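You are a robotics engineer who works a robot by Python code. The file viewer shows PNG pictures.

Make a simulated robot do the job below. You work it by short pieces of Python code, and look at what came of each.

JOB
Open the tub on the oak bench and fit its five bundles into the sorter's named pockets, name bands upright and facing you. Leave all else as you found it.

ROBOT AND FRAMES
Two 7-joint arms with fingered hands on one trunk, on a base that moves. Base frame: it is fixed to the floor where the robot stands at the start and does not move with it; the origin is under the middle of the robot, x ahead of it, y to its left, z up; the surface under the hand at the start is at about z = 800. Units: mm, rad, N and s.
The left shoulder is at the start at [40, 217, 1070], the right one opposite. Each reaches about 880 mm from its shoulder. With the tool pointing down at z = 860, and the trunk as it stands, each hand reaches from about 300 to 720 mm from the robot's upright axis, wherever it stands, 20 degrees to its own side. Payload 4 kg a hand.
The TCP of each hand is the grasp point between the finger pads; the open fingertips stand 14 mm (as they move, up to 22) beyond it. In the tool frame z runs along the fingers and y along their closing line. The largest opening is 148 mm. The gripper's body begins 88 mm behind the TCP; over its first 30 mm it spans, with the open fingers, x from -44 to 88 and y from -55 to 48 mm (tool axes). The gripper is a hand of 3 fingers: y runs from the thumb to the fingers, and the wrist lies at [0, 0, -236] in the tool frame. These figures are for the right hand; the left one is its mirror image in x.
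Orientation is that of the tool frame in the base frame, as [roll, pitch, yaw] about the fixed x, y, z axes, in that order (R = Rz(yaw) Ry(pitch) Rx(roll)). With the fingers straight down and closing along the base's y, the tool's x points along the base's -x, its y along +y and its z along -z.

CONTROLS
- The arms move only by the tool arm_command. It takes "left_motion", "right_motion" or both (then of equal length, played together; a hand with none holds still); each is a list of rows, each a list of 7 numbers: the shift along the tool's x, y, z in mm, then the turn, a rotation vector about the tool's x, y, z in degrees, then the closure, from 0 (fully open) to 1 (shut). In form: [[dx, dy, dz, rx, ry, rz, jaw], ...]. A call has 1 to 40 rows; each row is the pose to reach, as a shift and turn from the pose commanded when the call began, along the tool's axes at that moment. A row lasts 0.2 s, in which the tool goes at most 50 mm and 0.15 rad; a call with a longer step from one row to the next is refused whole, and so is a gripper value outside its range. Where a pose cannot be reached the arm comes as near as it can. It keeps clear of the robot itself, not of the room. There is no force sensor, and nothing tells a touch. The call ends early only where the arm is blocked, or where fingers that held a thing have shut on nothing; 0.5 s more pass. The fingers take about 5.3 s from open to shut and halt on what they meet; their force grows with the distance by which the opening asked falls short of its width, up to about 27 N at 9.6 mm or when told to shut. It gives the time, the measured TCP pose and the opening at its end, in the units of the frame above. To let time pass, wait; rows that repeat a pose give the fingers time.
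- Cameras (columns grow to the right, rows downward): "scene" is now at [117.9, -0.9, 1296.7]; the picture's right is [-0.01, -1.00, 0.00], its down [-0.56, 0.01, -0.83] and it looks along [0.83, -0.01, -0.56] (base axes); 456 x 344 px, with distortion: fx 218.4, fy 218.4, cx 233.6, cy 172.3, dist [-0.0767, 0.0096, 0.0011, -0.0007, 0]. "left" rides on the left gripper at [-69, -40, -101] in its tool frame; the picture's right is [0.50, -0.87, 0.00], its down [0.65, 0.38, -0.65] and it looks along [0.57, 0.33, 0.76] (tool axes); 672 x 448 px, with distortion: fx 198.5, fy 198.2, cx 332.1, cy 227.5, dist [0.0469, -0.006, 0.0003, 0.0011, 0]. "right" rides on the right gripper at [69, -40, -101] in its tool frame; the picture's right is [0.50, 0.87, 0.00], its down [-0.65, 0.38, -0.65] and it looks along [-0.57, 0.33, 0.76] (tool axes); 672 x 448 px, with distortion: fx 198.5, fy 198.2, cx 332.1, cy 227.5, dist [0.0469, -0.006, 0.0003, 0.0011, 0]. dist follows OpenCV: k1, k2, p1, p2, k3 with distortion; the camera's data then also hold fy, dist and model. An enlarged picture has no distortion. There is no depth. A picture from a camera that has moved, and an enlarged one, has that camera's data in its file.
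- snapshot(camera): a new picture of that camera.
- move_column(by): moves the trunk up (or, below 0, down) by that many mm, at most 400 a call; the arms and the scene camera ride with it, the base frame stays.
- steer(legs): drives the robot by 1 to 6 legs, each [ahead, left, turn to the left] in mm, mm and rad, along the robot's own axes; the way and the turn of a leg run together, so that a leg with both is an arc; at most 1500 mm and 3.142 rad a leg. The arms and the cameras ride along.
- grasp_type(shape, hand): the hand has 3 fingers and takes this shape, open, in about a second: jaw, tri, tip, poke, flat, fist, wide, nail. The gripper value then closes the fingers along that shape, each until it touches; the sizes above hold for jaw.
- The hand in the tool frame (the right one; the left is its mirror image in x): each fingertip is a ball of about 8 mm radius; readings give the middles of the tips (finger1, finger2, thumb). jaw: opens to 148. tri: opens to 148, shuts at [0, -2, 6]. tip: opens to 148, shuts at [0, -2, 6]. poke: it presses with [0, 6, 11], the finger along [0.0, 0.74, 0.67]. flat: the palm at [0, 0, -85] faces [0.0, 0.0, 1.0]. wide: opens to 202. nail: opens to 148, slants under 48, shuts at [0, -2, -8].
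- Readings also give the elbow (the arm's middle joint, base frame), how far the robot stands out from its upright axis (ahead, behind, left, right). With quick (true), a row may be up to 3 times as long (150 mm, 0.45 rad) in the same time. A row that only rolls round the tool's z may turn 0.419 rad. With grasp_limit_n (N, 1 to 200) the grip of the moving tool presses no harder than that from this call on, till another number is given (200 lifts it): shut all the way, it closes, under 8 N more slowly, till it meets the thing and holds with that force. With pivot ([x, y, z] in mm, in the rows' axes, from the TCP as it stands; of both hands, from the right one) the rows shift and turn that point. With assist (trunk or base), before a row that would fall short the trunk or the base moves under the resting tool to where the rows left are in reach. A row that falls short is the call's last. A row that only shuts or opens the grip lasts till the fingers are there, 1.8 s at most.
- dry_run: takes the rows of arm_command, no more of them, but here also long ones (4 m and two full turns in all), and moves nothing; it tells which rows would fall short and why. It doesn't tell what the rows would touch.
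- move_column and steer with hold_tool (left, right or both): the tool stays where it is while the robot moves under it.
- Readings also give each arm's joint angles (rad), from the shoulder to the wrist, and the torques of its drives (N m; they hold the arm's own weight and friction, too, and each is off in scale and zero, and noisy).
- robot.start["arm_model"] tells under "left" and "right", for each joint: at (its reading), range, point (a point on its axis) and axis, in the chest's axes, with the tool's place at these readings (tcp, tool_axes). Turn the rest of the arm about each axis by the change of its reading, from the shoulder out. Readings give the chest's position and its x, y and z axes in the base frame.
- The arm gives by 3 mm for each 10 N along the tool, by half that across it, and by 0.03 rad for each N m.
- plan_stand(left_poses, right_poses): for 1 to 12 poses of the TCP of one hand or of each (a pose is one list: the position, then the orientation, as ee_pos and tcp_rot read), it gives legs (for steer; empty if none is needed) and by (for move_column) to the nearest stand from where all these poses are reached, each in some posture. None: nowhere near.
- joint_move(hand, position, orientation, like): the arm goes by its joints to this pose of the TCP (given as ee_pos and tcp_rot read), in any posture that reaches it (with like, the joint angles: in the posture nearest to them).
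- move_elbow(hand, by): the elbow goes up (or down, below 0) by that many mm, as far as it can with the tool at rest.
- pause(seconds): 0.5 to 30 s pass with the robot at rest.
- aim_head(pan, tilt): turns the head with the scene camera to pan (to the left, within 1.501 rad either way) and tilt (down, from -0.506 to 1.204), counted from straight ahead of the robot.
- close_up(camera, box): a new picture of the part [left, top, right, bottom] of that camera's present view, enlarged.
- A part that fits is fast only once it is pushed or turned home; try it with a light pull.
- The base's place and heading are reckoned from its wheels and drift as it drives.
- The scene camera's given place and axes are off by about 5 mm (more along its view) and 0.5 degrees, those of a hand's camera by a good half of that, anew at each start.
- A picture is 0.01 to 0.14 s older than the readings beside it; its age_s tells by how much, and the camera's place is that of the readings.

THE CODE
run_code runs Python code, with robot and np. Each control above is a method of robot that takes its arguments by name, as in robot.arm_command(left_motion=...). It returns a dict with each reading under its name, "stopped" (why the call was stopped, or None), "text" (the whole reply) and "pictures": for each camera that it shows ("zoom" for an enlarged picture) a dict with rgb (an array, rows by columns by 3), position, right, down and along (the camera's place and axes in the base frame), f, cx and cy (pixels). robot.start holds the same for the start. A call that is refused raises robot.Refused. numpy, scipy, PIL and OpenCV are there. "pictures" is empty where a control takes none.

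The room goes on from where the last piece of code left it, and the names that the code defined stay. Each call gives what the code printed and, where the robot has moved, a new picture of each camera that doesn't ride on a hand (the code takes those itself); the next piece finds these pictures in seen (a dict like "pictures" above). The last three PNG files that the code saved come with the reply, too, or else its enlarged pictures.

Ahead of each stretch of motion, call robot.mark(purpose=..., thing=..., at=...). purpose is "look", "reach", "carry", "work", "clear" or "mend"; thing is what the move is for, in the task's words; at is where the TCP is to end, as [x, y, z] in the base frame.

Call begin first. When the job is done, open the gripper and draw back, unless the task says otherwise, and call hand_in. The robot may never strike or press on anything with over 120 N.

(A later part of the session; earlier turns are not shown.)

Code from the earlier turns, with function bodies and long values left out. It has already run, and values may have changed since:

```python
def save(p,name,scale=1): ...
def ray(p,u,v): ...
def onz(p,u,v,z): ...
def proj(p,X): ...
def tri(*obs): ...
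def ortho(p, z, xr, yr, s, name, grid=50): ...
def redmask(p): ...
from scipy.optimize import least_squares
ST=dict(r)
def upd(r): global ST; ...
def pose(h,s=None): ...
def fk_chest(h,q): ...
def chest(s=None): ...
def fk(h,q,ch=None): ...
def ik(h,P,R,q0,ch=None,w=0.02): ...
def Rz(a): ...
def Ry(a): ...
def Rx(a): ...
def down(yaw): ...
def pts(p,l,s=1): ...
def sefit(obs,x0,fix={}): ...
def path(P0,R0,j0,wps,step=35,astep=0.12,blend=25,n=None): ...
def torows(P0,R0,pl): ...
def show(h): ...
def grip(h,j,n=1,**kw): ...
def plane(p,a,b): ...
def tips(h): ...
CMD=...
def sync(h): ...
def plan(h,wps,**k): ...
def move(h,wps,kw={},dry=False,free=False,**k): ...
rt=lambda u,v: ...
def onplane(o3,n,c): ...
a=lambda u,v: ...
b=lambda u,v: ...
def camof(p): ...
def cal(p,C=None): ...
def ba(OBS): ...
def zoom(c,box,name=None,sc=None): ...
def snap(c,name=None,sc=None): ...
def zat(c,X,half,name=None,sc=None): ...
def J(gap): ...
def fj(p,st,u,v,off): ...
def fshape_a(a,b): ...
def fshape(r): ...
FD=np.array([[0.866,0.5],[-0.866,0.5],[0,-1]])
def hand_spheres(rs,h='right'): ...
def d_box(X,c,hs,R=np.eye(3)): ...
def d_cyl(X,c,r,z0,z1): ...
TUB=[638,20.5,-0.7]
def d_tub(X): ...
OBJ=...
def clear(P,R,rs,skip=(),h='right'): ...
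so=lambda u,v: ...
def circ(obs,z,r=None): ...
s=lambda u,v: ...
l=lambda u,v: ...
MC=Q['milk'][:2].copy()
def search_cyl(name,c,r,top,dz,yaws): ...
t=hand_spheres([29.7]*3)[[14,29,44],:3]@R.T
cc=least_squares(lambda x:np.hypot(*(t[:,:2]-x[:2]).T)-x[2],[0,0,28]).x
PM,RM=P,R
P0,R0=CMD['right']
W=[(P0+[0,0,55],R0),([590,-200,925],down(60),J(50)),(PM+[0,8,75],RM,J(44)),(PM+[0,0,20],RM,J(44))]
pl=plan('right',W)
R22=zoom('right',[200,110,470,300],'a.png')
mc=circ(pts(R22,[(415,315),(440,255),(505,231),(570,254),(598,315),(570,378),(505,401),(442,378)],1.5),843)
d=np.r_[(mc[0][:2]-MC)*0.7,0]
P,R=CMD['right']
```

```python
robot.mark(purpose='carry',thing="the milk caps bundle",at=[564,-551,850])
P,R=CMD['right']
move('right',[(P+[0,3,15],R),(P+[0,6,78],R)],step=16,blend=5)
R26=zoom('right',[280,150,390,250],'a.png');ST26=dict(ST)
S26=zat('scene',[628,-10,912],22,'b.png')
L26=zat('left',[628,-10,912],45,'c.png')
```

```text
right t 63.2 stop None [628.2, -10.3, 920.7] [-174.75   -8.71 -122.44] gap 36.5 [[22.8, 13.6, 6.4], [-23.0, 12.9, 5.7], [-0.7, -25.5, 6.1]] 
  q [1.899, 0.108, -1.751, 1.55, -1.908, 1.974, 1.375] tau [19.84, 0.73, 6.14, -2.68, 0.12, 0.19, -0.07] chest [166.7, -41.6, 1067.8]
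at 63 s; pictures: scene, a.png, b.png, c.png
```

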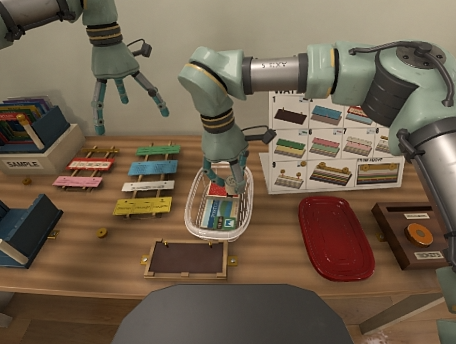

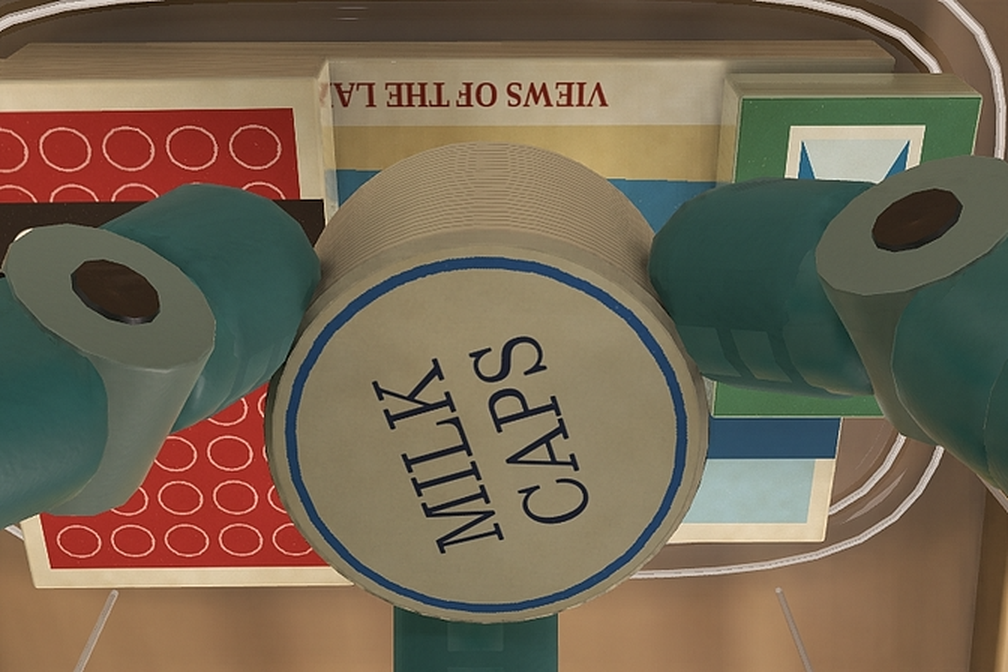

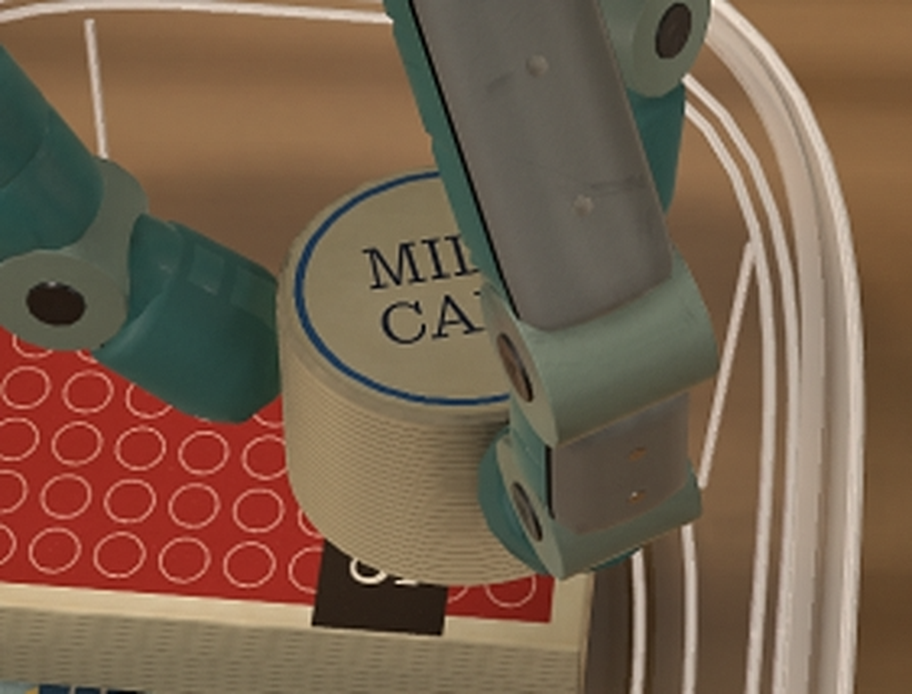

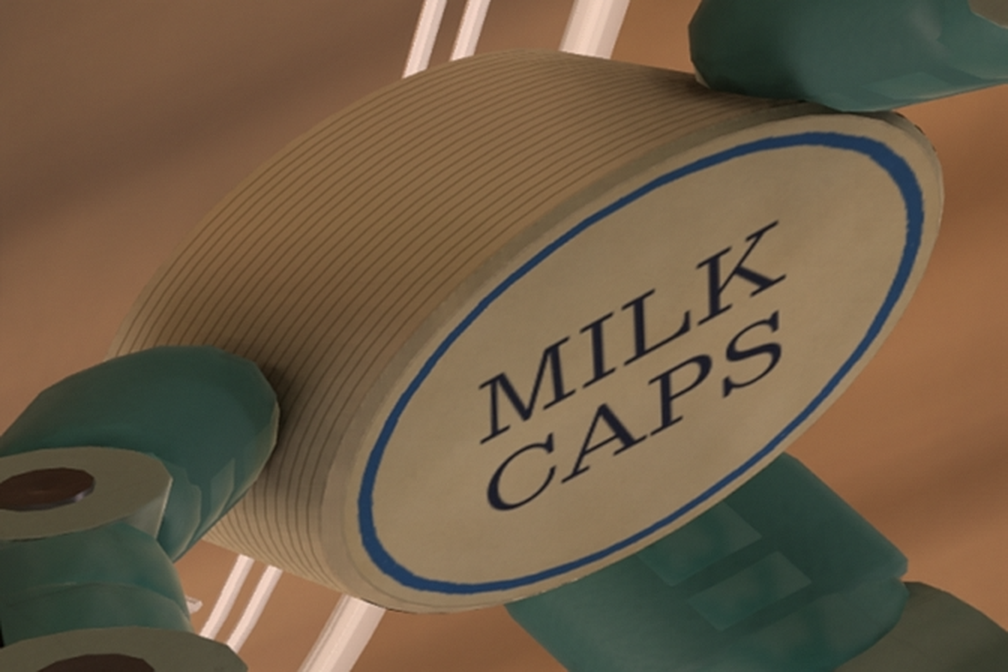

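```python
def bluepts(p,center,rad):
    a=p['rgb'].astype(float);m=(a[...,2]>a[...,0]+12)
    vv,uu=np.nonzero(m);out=[]
    for u,v in list(zip(uu,vv))[::max(1,len(uu)//2500)]:
        X=onz(p,u,v,center[2])
        if abs(np.hypot(*(X-center)[:2])-18.2)<rad: out.append((p,u,v))
    return out
ringR=pts(R26,[(291,430),(312,345),(385,283),(490,262),(590,285),(660,350),(682,440),(660,525),(590,590),(500,608),(400,586),(320,520)],1.5)
ringL=pts(L26,[(366,500),(392,415),(480,305),(600,213),(720,155),(820,138),(895,165),(916,225),(885,320),(790,440),(660,532),(540,580),(450,588),(390,566)],1.5)
ringS=pts(S26,[(420,177),(350,205),(308,250),(299,300),(330,360),(400,395),(480,400)],2)
botR=pts(R26,[(345,205),(400,163),(490,143),(570,158),(630,205)],1.5)
def f(x):
    Rm=Rx(x[3])@Ry(x[4]);n=Rm[:,2];out=[]
    for obs,off in ((ringR,np.zeros(3)),(ringL,x[6:9]),(ringS,x[9:12])):
        c=x[:3]+off
        for o in obs: out.append(np.linalg.norm(onplane(o,n,n@c)-c)-x[5])
    return np.r_[out,x[6:]*0.15]
s_=least_squares(f,np.r_[628,-11,921,0,0,18,np.zeros(6)]);print(s_.x,np.std(s_.fun))
x=s_.x;Rm=Rx(x[3])@Ry(x[4]);n=Rm[:,2]
td=onplane((R26,437/1.5,358/1.5),n,n@x[:3])-onplane((R26,500/1.5,541/1.5),n,n@x[:3]);ta=np.degrees(np.arctan2(td[1],td[0]));print(ta)
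print(circ(botR,x[2]-27,20.5))
P,R=pose('right');ct=R.T@(x[:3]-P);Rg=Rz(-85.8-ta)@Rm.T@R
Pg=np.array([564,-552,835.3+27.5+20])-Rg@ct;print(Pg)
```

```text
[625.81 -11.3  924.31  -1.15   1.71  18.15   0.55   0.03  -2.31  -0.32
   0.5    0.3 ] 0.17300147408911454
-75.51835314187151
(array([625.83, -11.55,  25.  ]), np.float64(0.11157154479397487))
[ 566.65 -551.39  879.29]
at 63 s; pictures: none, as the robot has not moved
```

```python
Rm=Rx(-0.3)@Ry(0.6);Rg=Rz(-85.8-ta)@Rm.T@R
Pg=np.array([564,-552,835.3+27.5+16])-Rg@ct
W=[([590,-250,922],Rz(-5)@R),([567,-510,908],Rg),(Pg,Rg)]
move('right',W,free=True)
upd(robot.aim_head(pan=-0.5,tilt=0.75))
R27=zoom('right',[270,120,400,240],'a.png')
S27=zat('scene',[564,-552,850],28,'b.png')
R28=snap('right','c.png')
```

```text
right t 68.0 stop None [565.5, -549.7, 873.4] [-174.41   -8.19 -132.98] gap 36.5 [[23.3, 12.4, 5.8], [-22.7, 13.0, 5.4], [-0.7, -25.5, 6.1]] 
  q [2.225, 1.449, -2.168, 1.876, -2.344, 2.096, 0.496] tau [9.79, -10.56, 7.22, -1.14, 0.01, 0.09, 0.0] chest [165.6, -45.3, 1068.6]
at 69 s; pictures: scene, a.png, b.png, c.png
```

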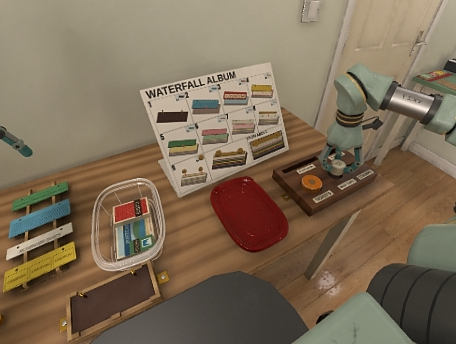

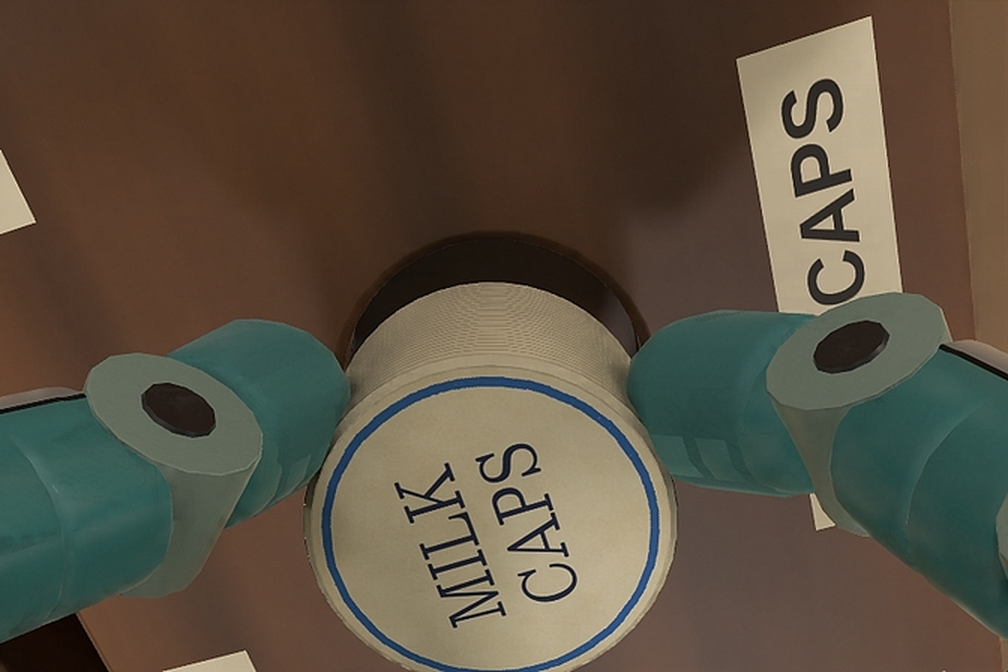

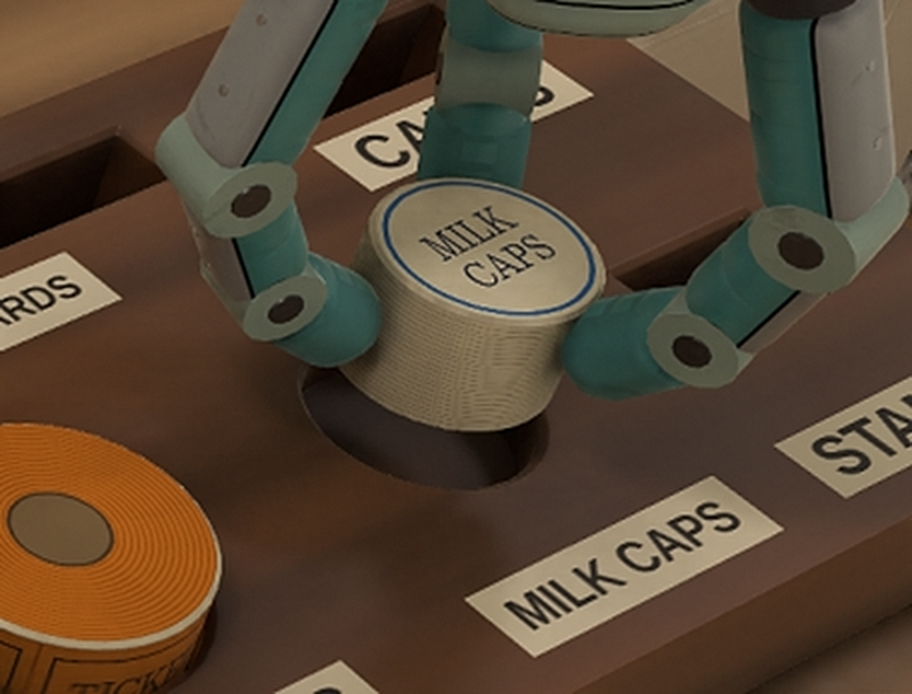

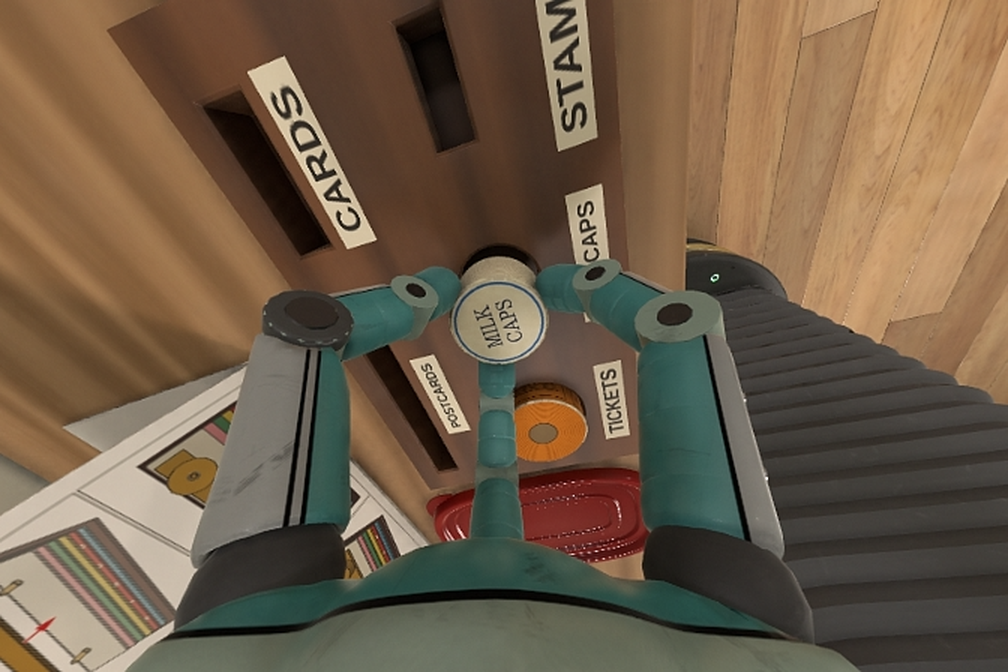

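```python
ZS=835.5
print(tri((R27,737/1.5,59/1.5),(S27,715/2,476/2)),tri((R27,871/1.5,17/1.5),(S27,784/2,529/2)))
print('pocket R',circ(pts(R27,[(336,350),(352,305),(400,257),(490,230),(570,250),(625,293),(650,338)],1.5),ZS))
print('pocket S',circ(pts(S27,[(303,372),(301,405),(330,450),(400,483),(470,492),(530,470),(550,430)],2),ZS))
T=tri((R27,490/1.5,518/1.5),(S27,488/2,247/2));print(T)
P,R=pose('right');print(P+R@ct)
for zb in (848,849.5,851): print(zb,circ(pts(R27,[(375,330),(420,297),(490,282),(560,295),(605,330)],1.5),zb,20.4),circ(pts(S27,[(350,382),(400,415),(470,432),(525,421),(548,402)],2),zb,20.4))
Rst=zoom('right',[240,0,340,115],'a.png')
Rcd=zoom('right',[115,30,265,185],'b.png')
ortho(R28,ZS,(490,690),(-690,-390),3.5,'c.png',20)
```

```text
(array([ 525.3 , -587.56,  835.75]), [0.7, 0.7]) (array([ 509.6 , -588.51,  835.79]), [0.9, 0.9])
pocket R (array([ 562.59, -552.19,   22.93]), np.float64(0.14120808530544207))
pocket S (array([ 562.72, -550.23,   22.65]), np.float64(0.5873765328383943))
(array([ 563.64, -552.2 ,  874.41]), [1.3, 1.3])
[ 563.13 -550.06  877.18]
848 (array([ 562.98, -551.45,   25.  ]), np.float64(0.11513848206713304)) (array([ 564.26, -550.74,   25.  ]), np.float64(0.1053913157072744))
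849.5 (array([ 562.89, -551.8 ,   25.  ]), np.float64(0.12956569550349445)) (array([ 563.31, -549.17,   25.  ]), np.float64(0.1139707173599683))
851 (array([ 562.79, -552.15,   25.  ]), np.float64(0.14803121194546623)) (array([ 562.35, -547.6 ,   25.  ]), np.float64(0.12460046249298178))
at 69 s; pictures: a.png, b.png, c.png
```

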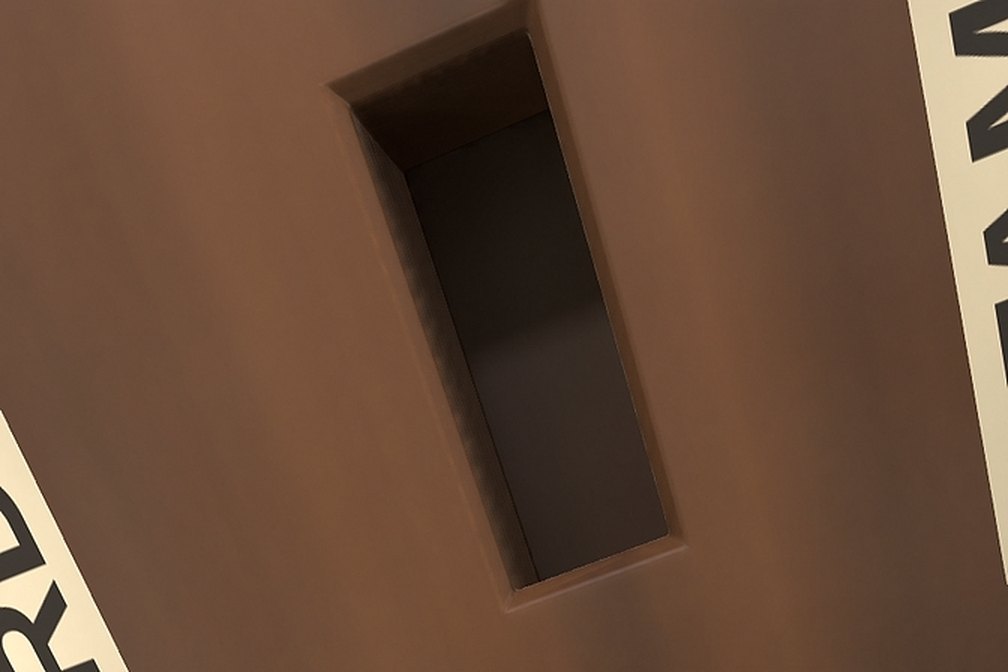

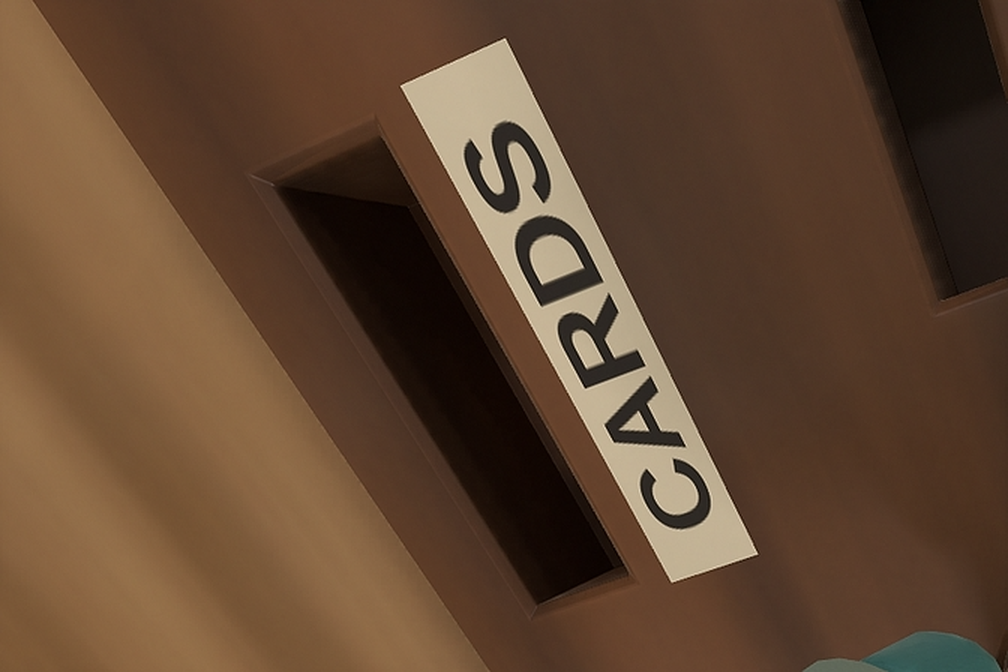

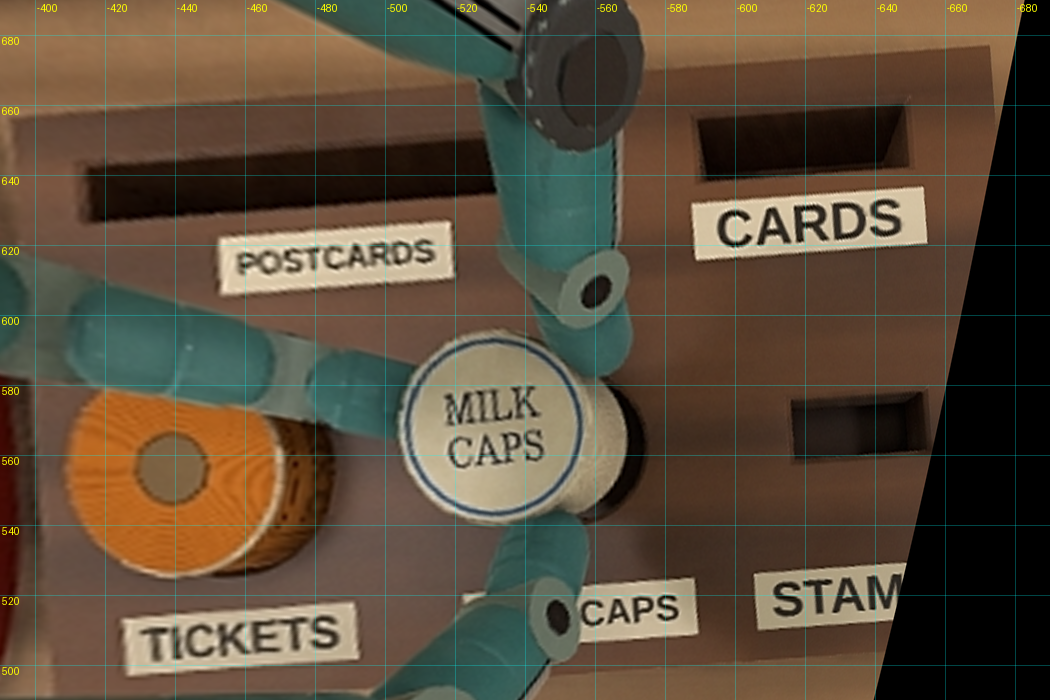

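```python
SLOT={}
c=[onz(Rst,u/1.5,v/1.5,ZS-1.5) for u,v in [(350,107),(529,31),(668,534),(515,590)]];print(c,np.mean(c,0));SLOT['stamps']=np.mean(c,0)
print('stamp floor',[onz(Rst,405/1.5,172/1.5,z) for z in (810,814,818)])
c=[onz(Rcd,u/1.5,v/1.5,ZS-1.5) for u,v in [(272,185),(381,133),(630,576),(537,605)]];print(c,np.mean(c,0));SLOT['cards']=np.mean(c,0)
print('card floor',[onz(Rcd,413/1.5,207/1.5,z) for z in (803,806,810)])
P,R=pose('right')
move('right',[(P+[-0.4,-0.5,-8],R),(P+[-0.4,-0.5,-17.5],R)],free=True,step=5,blend=2)
print(tips('right'))
R29=zoom('right',[270,120,400,240],'a.png')
S29=zat('scene',[564,-552,850],28,'b.png')
```

```text
[array([ 578.36, -653.52,  834.  ]), array([ 561.32, -654.58,  834.  ]), array([ 558.82, -616.76,  834.  ]), array([ 575.57, -615.54,  834.  ])] [ 568.52 -635.1   834.  ]
stamp floor [array([ 579.24, -655.  ,  810.  ]), array([ 578.55, -653.9 ,  814.  ]), array([ 577.87, -652.8 ,  818.  ])]
[array([ 661.41, -648.51,  834.  ]), array([ 643.06, -650.16,  834.  ]), array([ 638.89, -589.46,  834.  ]), array([ 656.89, -588.44,  834.  ])] [ 650.06 -619.14  834.  ]
card floor [array([ 663.16, -649.27,  803.  ]), array([ 661.28, -648.57,  806.  ]), array([ 658.78, -647.64,  810.  ])]
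right t 70.8 stop None [562.9, -551.8, 856.3] [-174.41   -8.19 -132.98] gap 36.5 [[23.3, 12.4, 5.8], [-22.7, 13.0, 5.4], [0.6, -26.0, 6.1]] 
  q [2.18, 1.457, -2.169, 1.885, -2.332, 2.035, 0.536] tau [8.58, -9.75, 6.94, -1.2, 0.06, -0.06, -0.03] chest [165.6, -45.4, 1068.6]
[[ 537.88 -561.37  852.71]
 [ 568.49 -527.59  846.49]
 [ 581.52 -570.65  852.88]]
at 71 s; pictures: scene, a.png, b.png
```

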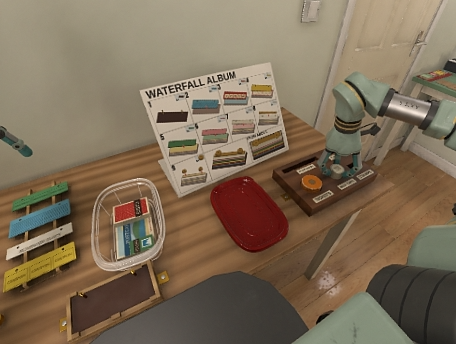

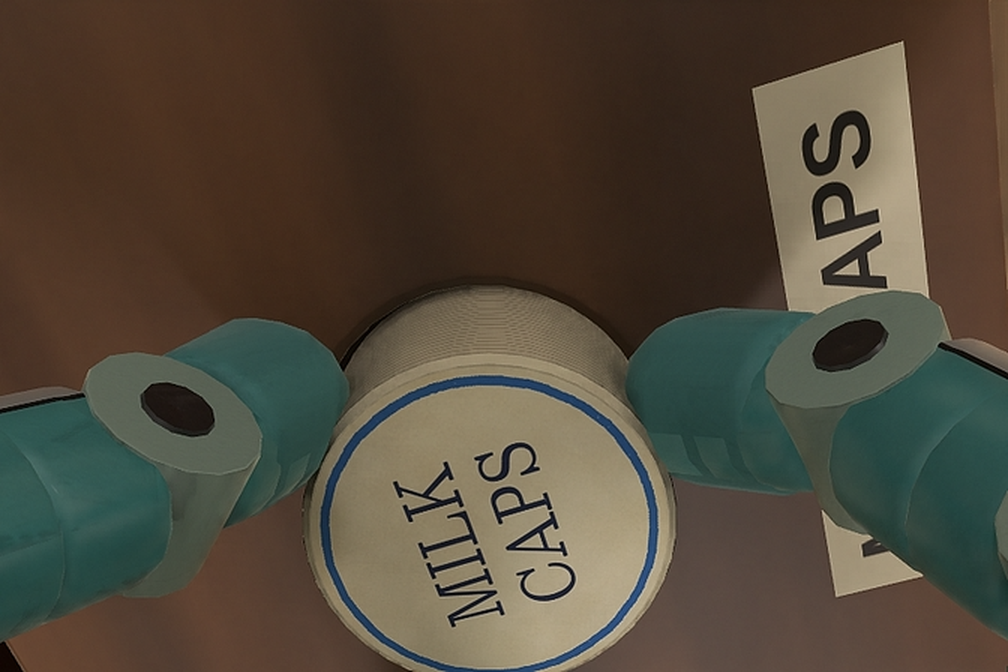

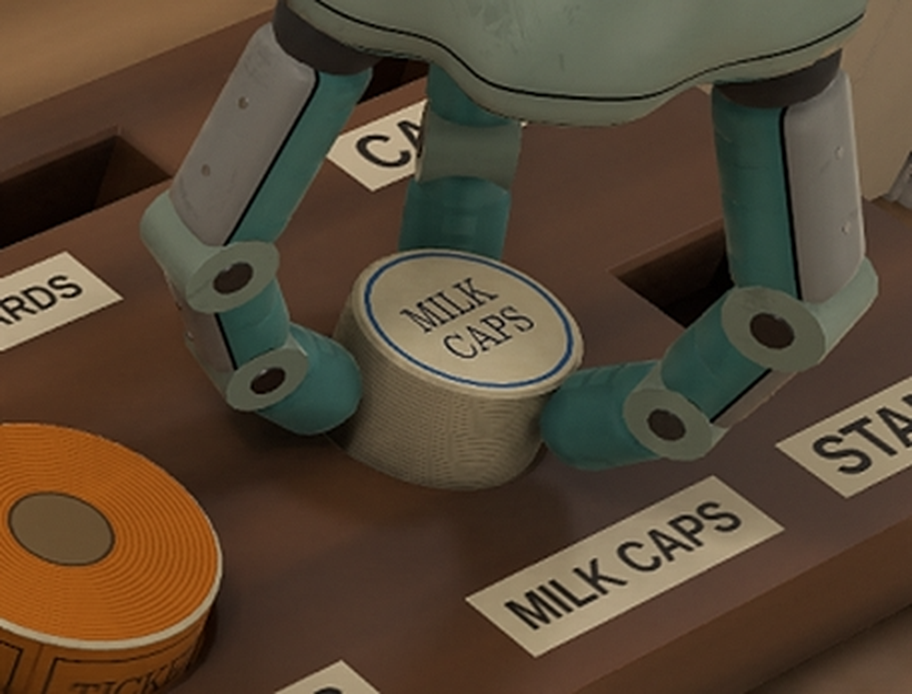

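```python
P,R=CMD['right']
move('right',[(P+[1.2,0.7,-2.8],R)],step=3)
print(tips('right'))
R29=zoom('right',[270,120,400,240],'a.png')
robot.mark(purpose='clear',thing="the milk caps bundle",at=[564,-551,900])
grip('right',J(45))
R30=zoom('right',[270,120,400,240],'b.png')
S30=zat('scene',[564,-552,850],28,'c.png')
```

```text
right t 71.7 stop None [566.2, -550.5, 854.8] [-174.41   -8.19 -132.98] gap 36.6 [[24.1, 12.8, 5.7], [-22.9, 11.9, 5.7], [0.6, -26.0, 6.1]] 
  q [2.171, 1.454, -2.169, 1.883, -2.325, 2.023, 0.546] tau [7.81, -9.27, 6.65, -1.51, -0.05, -0.16, -0.09] chest [165.5, -45.2, 1068.6]
[[ 540.35 -560.37  851.39]
 [ 572.73 -526.93  844.77]
 [ 584.82 -569.35  851.38]]
right t 72.7 stop None [564.7, -551.6, 853.9] [-174.41   -8.19 -132.98] gap 43.3 [[28.2, 15.5, 6.5], [-24.6, 14.6, 5.0], [-0.2, -28.9, 6.3]] 
  q [2.171, 1.454, -2.169, 1.881, -2.325, 2.021, 0.546] tau [9.08, -9.31, 6.08, -0.61, 0.1, 0.14, -0.05] chest [165.5, -45.3, 1068.6]
at 73 s; pictures: scene, a.png, b.png, c.png
```

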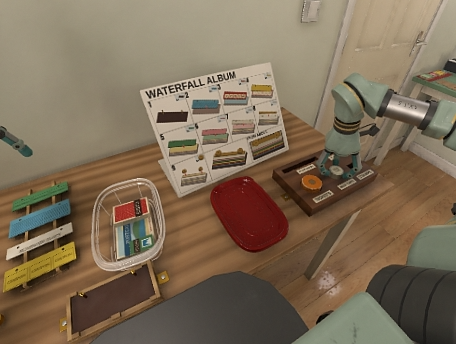

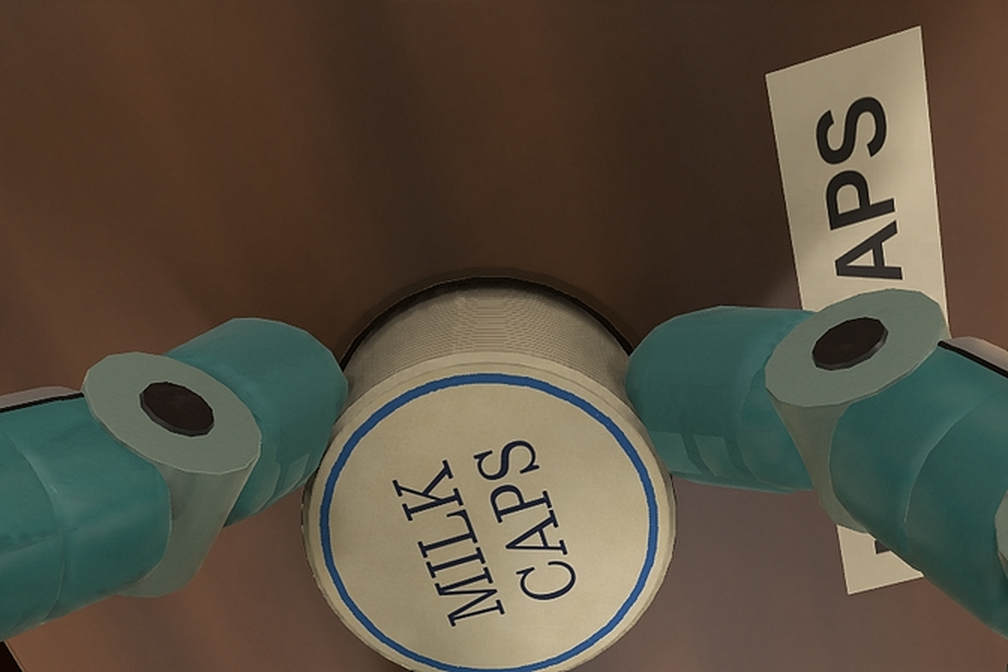

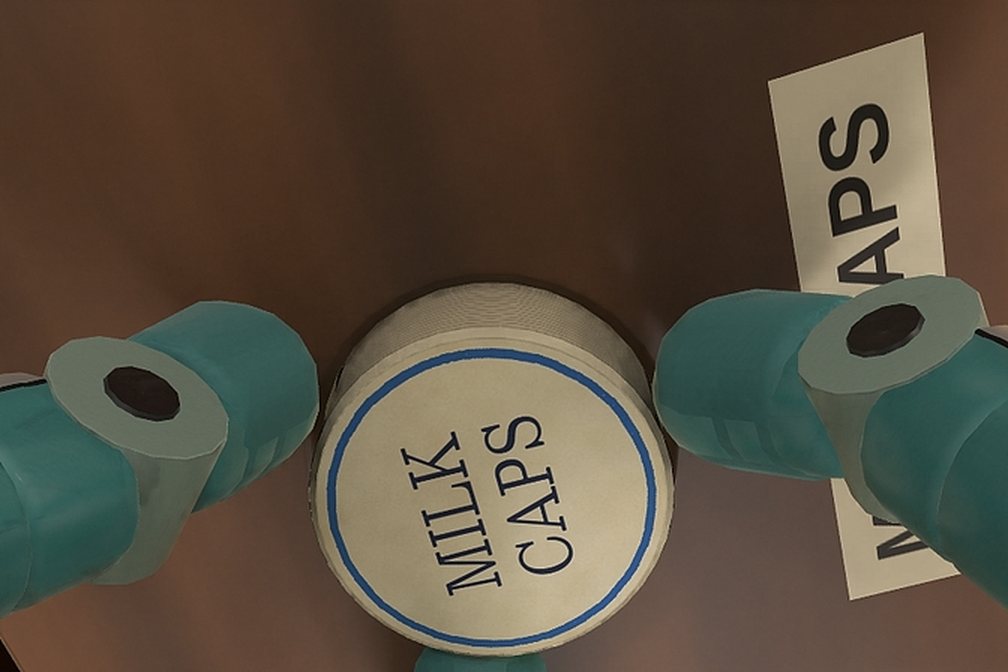

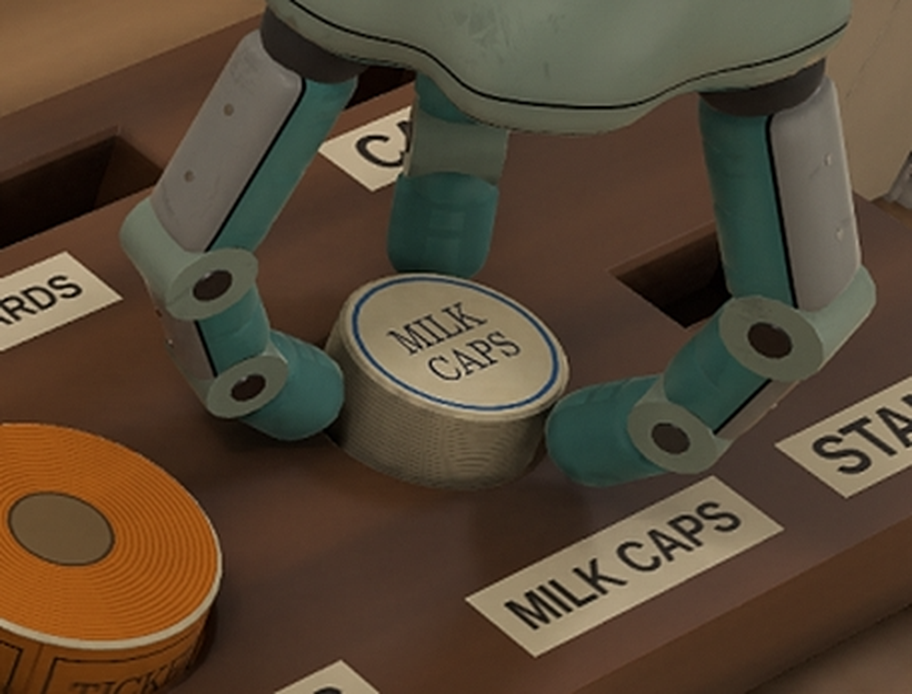

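```python
print('milk top',tri((R30,490/1.5,489/1.5),(S30,455/2,345/2)))
L31=zoom('left',[440,0,600,170],'a.png')
S31=zat('scene',[637,20,830],48,'b.png',2.5)
def ikpath(h,pl,q=None):
    q=np.array(ST[h+'_joint angles']) if q is None else q;worst=[0,0,9]
    for P,R,j in pl:
        q,e,a,m,pp=ik(h,P,R,q);worst=[max(worst[0],e),max(worst[1],a),min(worst[2],m)]
    return q,np.round(worst,2),pp[3]
qa=np.array([1.899, 0.108, -1.751, 1.55, -1.908, 1.974, 1.375])
for tgt in ([650,-619,905],[568,-635,875]):
  for al in (0,20,45,90):
    Rf=Rz(96)@Rx(-(90-al))@down(-2)
    pl=path([682,-30,920],down(-2),0,[([620,-300,950],Rz(50)@Rx(-(90-al)/2)@down(-2)),(tgt,Rf)])
    print(tgt,al,ikpath('right',pl,qa))
```

```text
milk top (array([ 563.71, -554.37,  849.5 ]), [0.7, 0.7])
[650, -619, 905] 0 (array([ 2.97,  2.49, -2.26,  1.75, -1.77,  0.92, -1.03]), array([16.69, 11.42,  0.  ]), array([ 204.24, -499.55,  792.95]))
[650, -619, 905] 20 (array([ 2.49,  2.08, -2.27,  1.82, -1.81,  0.7 , -0.45]), array([1.13, 0.87, 0.  ]), array([ 159.86, -594.27,  932.16]))
[650, -619, 905] 45 (array([ 2.3 ,  1.8 , -2.11,  1.75, -1.96,  1.16, -0.34]), array([0.01, 0.01, 0.22]), array([ 210.22, -622.11, 1019.83]))
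[650, -619, 905] 90 (array([ 2.11,  1.23, -2.13,  1.19, -2.03,  1.94, -0.72]), array([0.01, 0.01, 0.44]), array([ 373.04, -584.47, 1129.67]))
[568, -635, 875] 0 (array([ 2.72,  2.56, -2.12,  1.76, -1.49,  0.93, -1.26]), array([30.15, 12.24,  0.  ]), array([ 127.64, -487.94,  796.94]))
[568, -635, 875] 20 (array([ 2.4 ,  2.31, -2.09,  1.87, -1.7 ,  0.86, -0.76]), array([13.55,  3.46,  0.  ]), array([  95.49, -556.5 ,  892.19]))
[568, -635, 875] 45 (array([ 2.28,  2.05, -1.99,  1.87, -2.02,  1.3 , -0.53]), array([0.01, 0.01, 0.13]), array([ 138.4 , -601.86,  965.41]))
[568, -635, 875] 90 (array([ 2.18,  1.51, -2.09,  1.49, -2.23,  2.04, -0.71]), array([0.01, 0.01, 0.47]), array([ 290.46, -617.48, 1084.48]))
at 73 s; pictures: a.png, b.png
```

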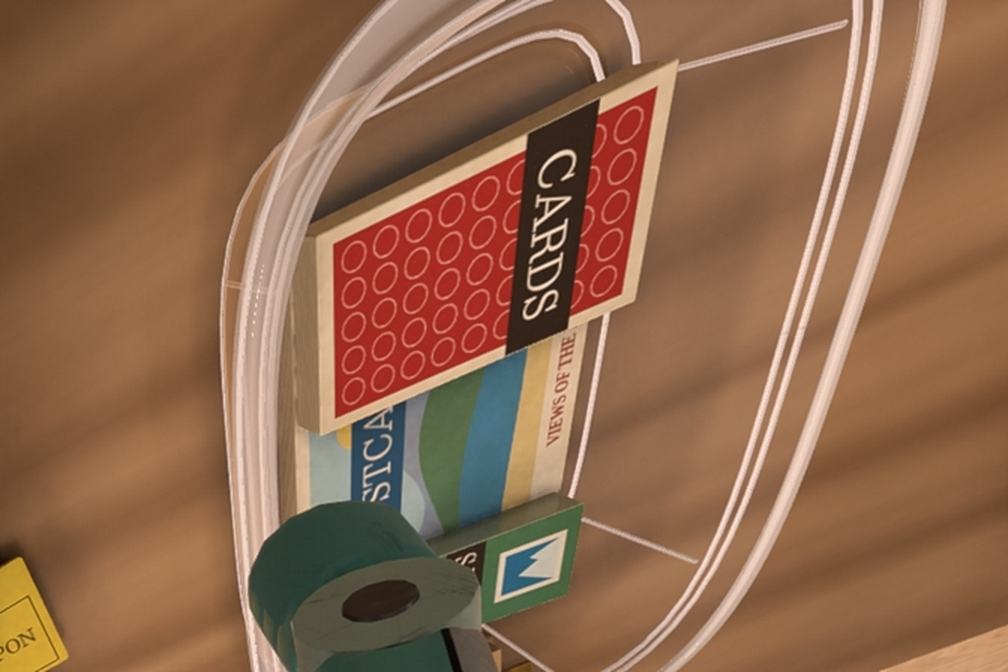

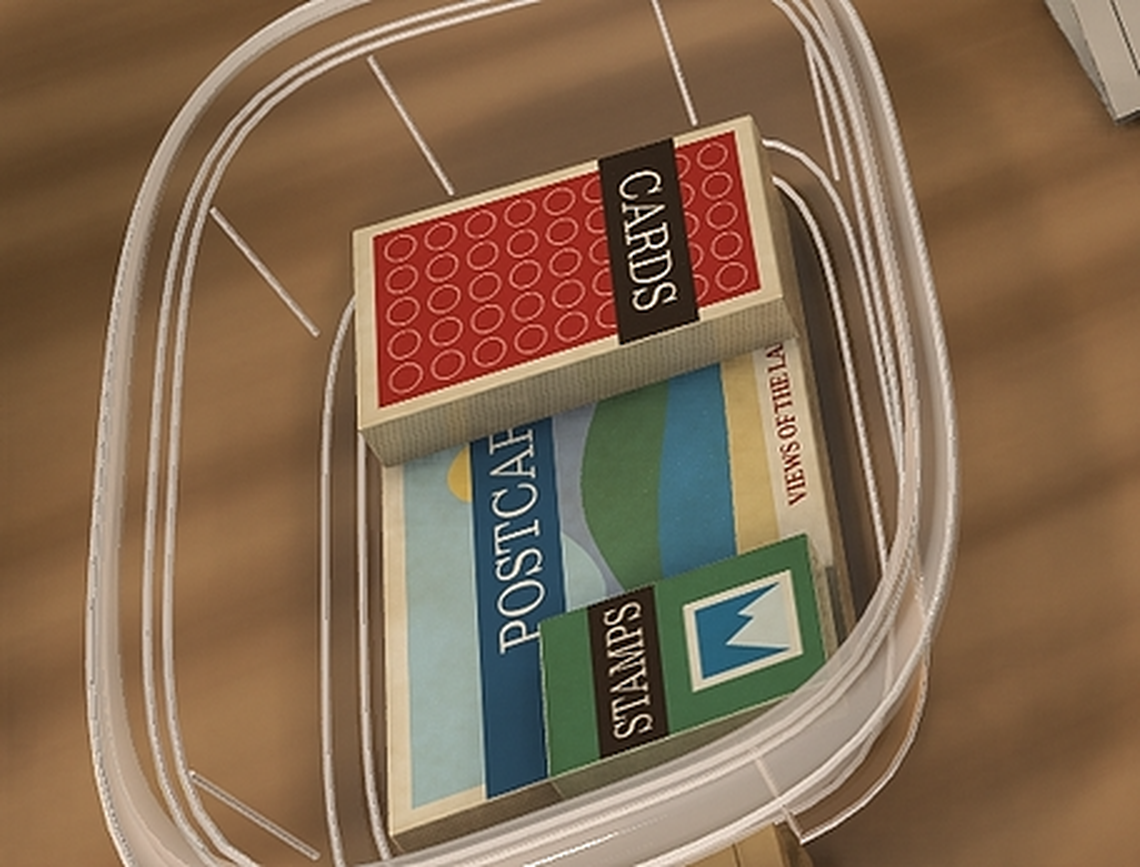

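```python
l=lambda u,v:(L31,u/1.5-.2,v/1.5-.2); s=lambda u,v:(S31,u/2.5-.3,v/2.5-.3)
cc=np.array([onz(*l(*uv),831.9) for uv in [(315,236),(679,59),(636,301),(320,435)]]);print(cc,cc.mean(0))
print(np.array([onz(*s(*uv),831.9) for uv in [(354,232),(750,115),(782,297),(359,430)]]))
print('ribs',[onz(*s(*uv),z) for uv,z in [((214,210),853.7),((317,334),808.5),((371,59),853.7),((808,40),853.7),((837,178),808.5),((191,774),853.7),((316,857),808.5)]])
print('stamps',[onz(*s(*uv),830.6) for uv in [(540,620),(806,533),(551,779)]],[onz(*l(*uv),830.6) for uv in [(583,503),(568,594)]])
TUB[:]=[637.5,21.5,-1.3]
CC=np.r_[cc.mean(0)[:2],823.7];CA=-1.5
OBJ.pop('milk');OBJ['cards']=lambda X:d_box(X,CC,[28.7,44.4,8.2],Rz(CA))
def pinch_pose(M,R,r,third=2):
    # M: middle between the two pinching tips
    o=np.r_[-FD[third]*r/2,6];return M-R@o
for yp in (-32,-28,-24):
  for tl in (-8,0,8):
    for zp in (825,827):
      R=Rz(CA)@Rx(tl)@down(0);M=CC+Rz(CA)@[0,yp,zp-CC[2]];P=pinch_pose(M,R,41.5)
      print(yp,tl,zp,P,[min(clear(P+[0,0,d],R,[45]*3)[k] for d in range(0,70,4)) for k in OBJ],clear(P,R,[45]*3))
```

```text
[[712.    64.16 831.9 ]
 [709.64 -24.12 831.9 ]
 [652.24 -23.2  831.9 ]
 [654.76  65.24 831.9 ]] [682.16  20.52 831.9 ]
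[[711.51  63.62 831.9 ]
 [709.7  -24.99 831.9 ]
 [651.59 -23.64 831.9 ]
 [653.75  64.77 831.9 ]]
ribs [array([709.44,  84.6 , 853.7 ]), array([706.13,  80.31, 808.5 ]), array([743.  ,  50.88, 853.7 ]), array([706.34, -43.72, 853.7 ]), array([702.79, -38.64, 808.5 ]), array([568.99,  88.68, 853.7 ]), array([572.04,  84.2 , 808.5 ])]
stamps [array([591.46,  33.65, 830.6 ]), array([589.24, -18.64, 830.6 ]), array([555.4 ,  34.75, 830.6 ])] [array([590.36, -17.7 , 830.6 ]), array([554.86, -17.14, 830.6 ])]
-32 -8 825 [680.8  -31.17 833.83] [-0.4, 2.3, 33.7, 1.5] {'tub': -0.4, 'cards': 2.3, 'stamps': 33.7, 'post': 1.5}
-32 -8 827 [680.8  -31.17 835.83] [0.1, 2.3, 34.3, 3.5] {'tub': 0.1, 'cards': 2.3, 'stamps': 34.3, 'post': 3.5}
-32 0 825 [680.78 -32.21 831.  ] [-0.3, 2.3, 34.1, 1.7] {'tub': -0.3, 'cards': 2.3, 'stamps': 34.1, 'post': 1.7}
-32 0 827 [680.78 -32.21 833.  ] [0.2, 2.3, 34.8, 3.7] {'tub': 0.2, 'cards': 2.3, 'stamps': 34.8, 'post': 3.7}
-32 8 825 [680.76 -32.84 828.05] [-0.4, 2.3, 34.4, 1.9] {'tub': -0.4, 'cards': 2.3, 'stamps': 34.4, 'post': 1.9}
-32 8 827 [680.76 -32.84 830.05] [0.1, 2.3, 35.2, 3.9] {'tub': 0.1, 'cards': 2.3, 'stamps': 35.2, 'post': 3.9}
-28 -8 825 [680.91 -27.18 833.83] [-0.2, 2.3, 33.6, 1.5] {'tub': -0.2, 'cards': 2.3, 'stamps': 33.6, 'post': 1.5}
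-28 -8 827 [680.91 -27.18 835.83] [0.3, 2.3, 34.3, 3.5] {'tub': 0.3, 'cards': 2.3, 'stamps': 34.3, 'post': 3.5}
-28 0 825 [680.88 -28.21 831.  ] [0.0, 2.3, 34.1, 1.7] {'tub': 0.0, 'cards': 2.3, 'stamps': 34.1, 'post': 1.7}
-28 0 827 [680.88 -28.21 833.  ] [0.5, 2.3, 34.8, 3.7] {'tub': 0.5, 'cards': 2.3, 'stamps': 34.8, 'post': 3.7}
-28 8 825 [680.86 -28.85 828.05] [0.0, 2.3, 34.4, 1.9] {'tub': 0.0, 'cards': 2.3, 'stamps': 34.4, 'post': 1.9}
-28 8 827 [680.86 -28.85 830.05] [0.5, 2.3, 35.1, 3.9] {'tub': 0.5, 'cards': 2.3, 'stamps': 35.1, 'post': 3.9}
-24 -8 825 [681.01 -23.18 833.83] [-0.4, 2.3, 33.6, 1.5] {'tub': -0.1, 'cards': 2.3, 'stamps': 33.6, 'post': 1.5}
-24 -8 827 [681.01 -23.18 835.83] [-0.6, 2.3, 34.3, 3.5] {'tub': 0.4, 'cards': 2.3, 'stamps': 34.3, 'post': 3.5}
-24 0 825 [680.99 -24.21 831.  ] [0.0, 2.3, 34.1, 1.7] {'tub': 0.2, 'cards': 2.3, 'stamps': 34.1, 'post': 1.7}
-24 0 827 [680.99 -24.21 833.  ] [0.3, 2.3, 34.7, 3.7] {'tub': 0.6, 'cards': 2.3, 'stamps': 34.7, 'post': 3.7}
-24 8 825 [680.97 -24.85 828.05] [-0.5, 2.3, 34.4, 1.9] {'tub': 0.3, 'cards': 2.3, 'stamps': 34.4, 'post': 1.9}
-24 8 827 [680.97 -24.85 830.05] [-0.6, 2.3, 35.1, 3.9] {'tub': 0.7, 'cards': 2.3, 'stamps': 35.1, 'post': 3.9}
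at 73 s; pictures: none, as the robot has not moved
```

```python
RC=Rz(CA)@Rx(6)@down(0);MCd=CC+Rz(CA)@[-0.8,-29,825-CC[2]];PC=pinch_pose(MCd,RC,41.5);print(PC)
robot.mark(purpose='reach',thing="the cards bundle",at=list(map(float,PC)))
P0,R0=CMD['right']
W=[(P0+[0,0,20],R0),(P0+[0,10,65],R0,J(50)),([600,-250,930],down(22),J(68)),(PC+[-10,-15,95],RC,J(74)),(PC+[0,0,58],RC,J(74))]
pl=plan('right',W);print([min(clear(p,r_,[8+74*(1-j)]*3).values()) for p,r_,j in pl],ikpath('right',pl))
move('right',W)
R32=snap('right','a.png')
R33=zoom('right',[200,130,470,340],'b.png')
```

```text
[680.04 -29.7  828.8 ]
[45.5, 71.6, 95.2, 99.0, 100.8, 102.7, 104.7, 106.7, 108.8, 110.8, 112.9, 113.1, 111.5, 87.6, 63.9, 47.2, 42.6, 40.7, 17.3, 6.2] (array([ 1.68,  0.3 , -1.58,  1.53, -2.01,  1.81,  2.33]), array([0. , 0. , 0.4]), array([ 575.95, -313.64, 1109.28]))
right t 77.9 stop None [676.8, -29.4, 889.2] [173.78   0.06 178.42] gap 72.8 [[39.7, 22.6, 5.3], [-38.2, 22.1, 6.0], [0.1, -44.6, 5.5]] 
  q [1.702, 0.321, -1.581, 1.576, -1.995, 1.805, 2.36] tau [20.14, -0.3, 6.89, -0.98, 0.17, -0.08, -0.05] chest [164.3, -42.8, 1069.0]
at 78 s; pictures: scene, a.png, b.png
```

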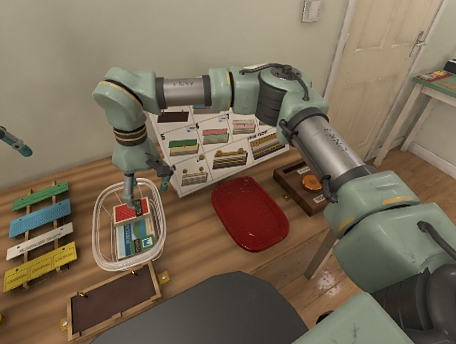

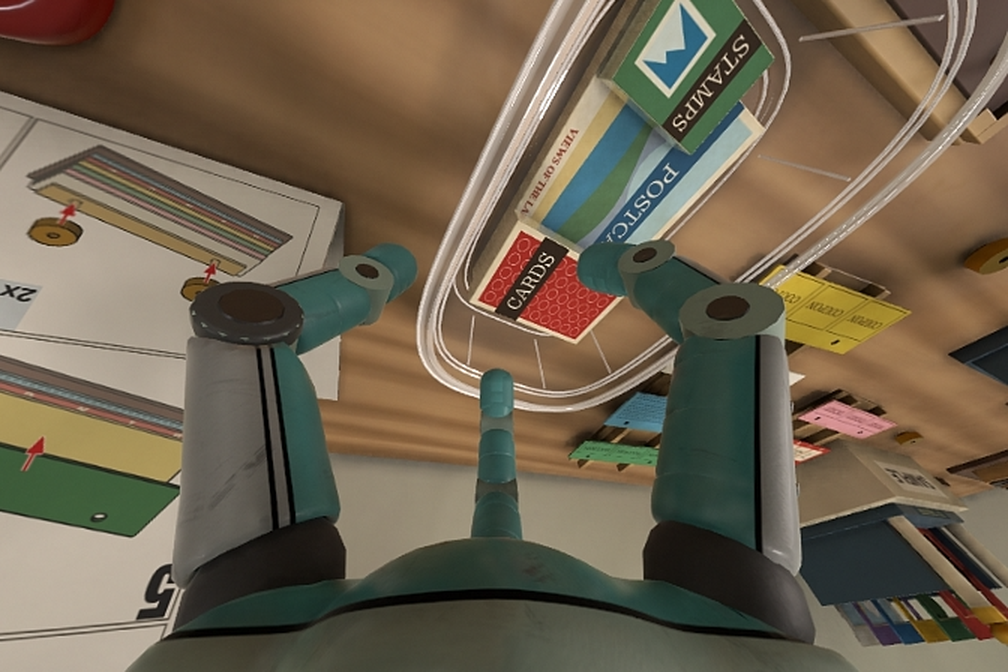

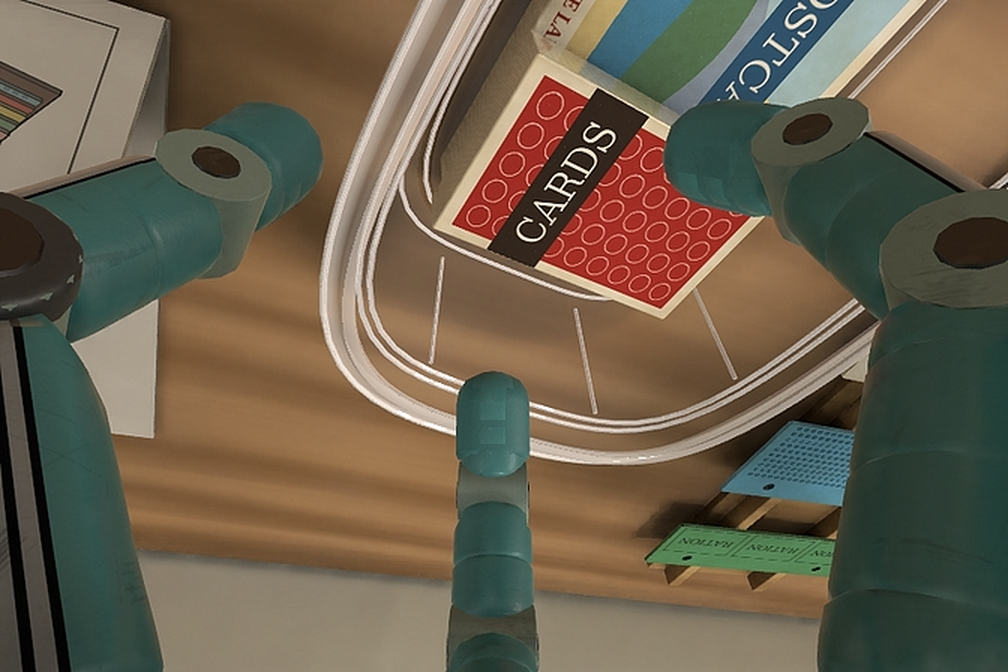

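```python
c2=np.array([onz(R33,u/1.5-.2,v/1.5-.2,831.9) for u,v in [(662,318),(434,226),(538,55)]]);print(c2,c2-cc[:3])
d=(c2-cc[:3]).mean(0)*0.5;print(d)
move('right',[(PC+d+[0,0,30],RC,J(74)),(PC+d,RC)],free=True,step=14,blend=5)
print(tips('right'))
R34=zoom('right',[200,130,470,340],'a.png')
S34=zat('scene',[682,-20,850],48,'b.png',2.5)
L34=zoom('left',[440,0,640,170],'c.png')
```

```text
[[710.44  63.19 831.9 ]
 [708.17 -24.58 831.9 ]
 [651.77 -23.24 831.9 ]] [[-1.56 -0.97 -0.  ]
 [-1.47 -0.47  0.  ]
 [-0.47 -0.04  0.  ]]
[-0.58 -0.25 -0.  ]
right t 79.7 stop None [680.0, -31.0, 829.6] [173.72   0.17 178.65] gap 72.8 [[39.7, 22.6, 5.3], [-38.2, 22.1, 6.0], [0.1, -44.6, 5.5]] 
  q [1.593, 0.326, -1.613, 1.58, -2.058, 1.716, 2.393] tau [19.6, -0.82, 6.65, -1.45, -0.12, -0.15, 0.02] chest [164.0, -42.8, 1069.0]
[[640.86  -7.03 826.68]
 [718.73  -9.28 826.17]
 [678.9  -74.72 819.25]]
at 80 s; pictures: scene, a.png, b.png, c.png
```

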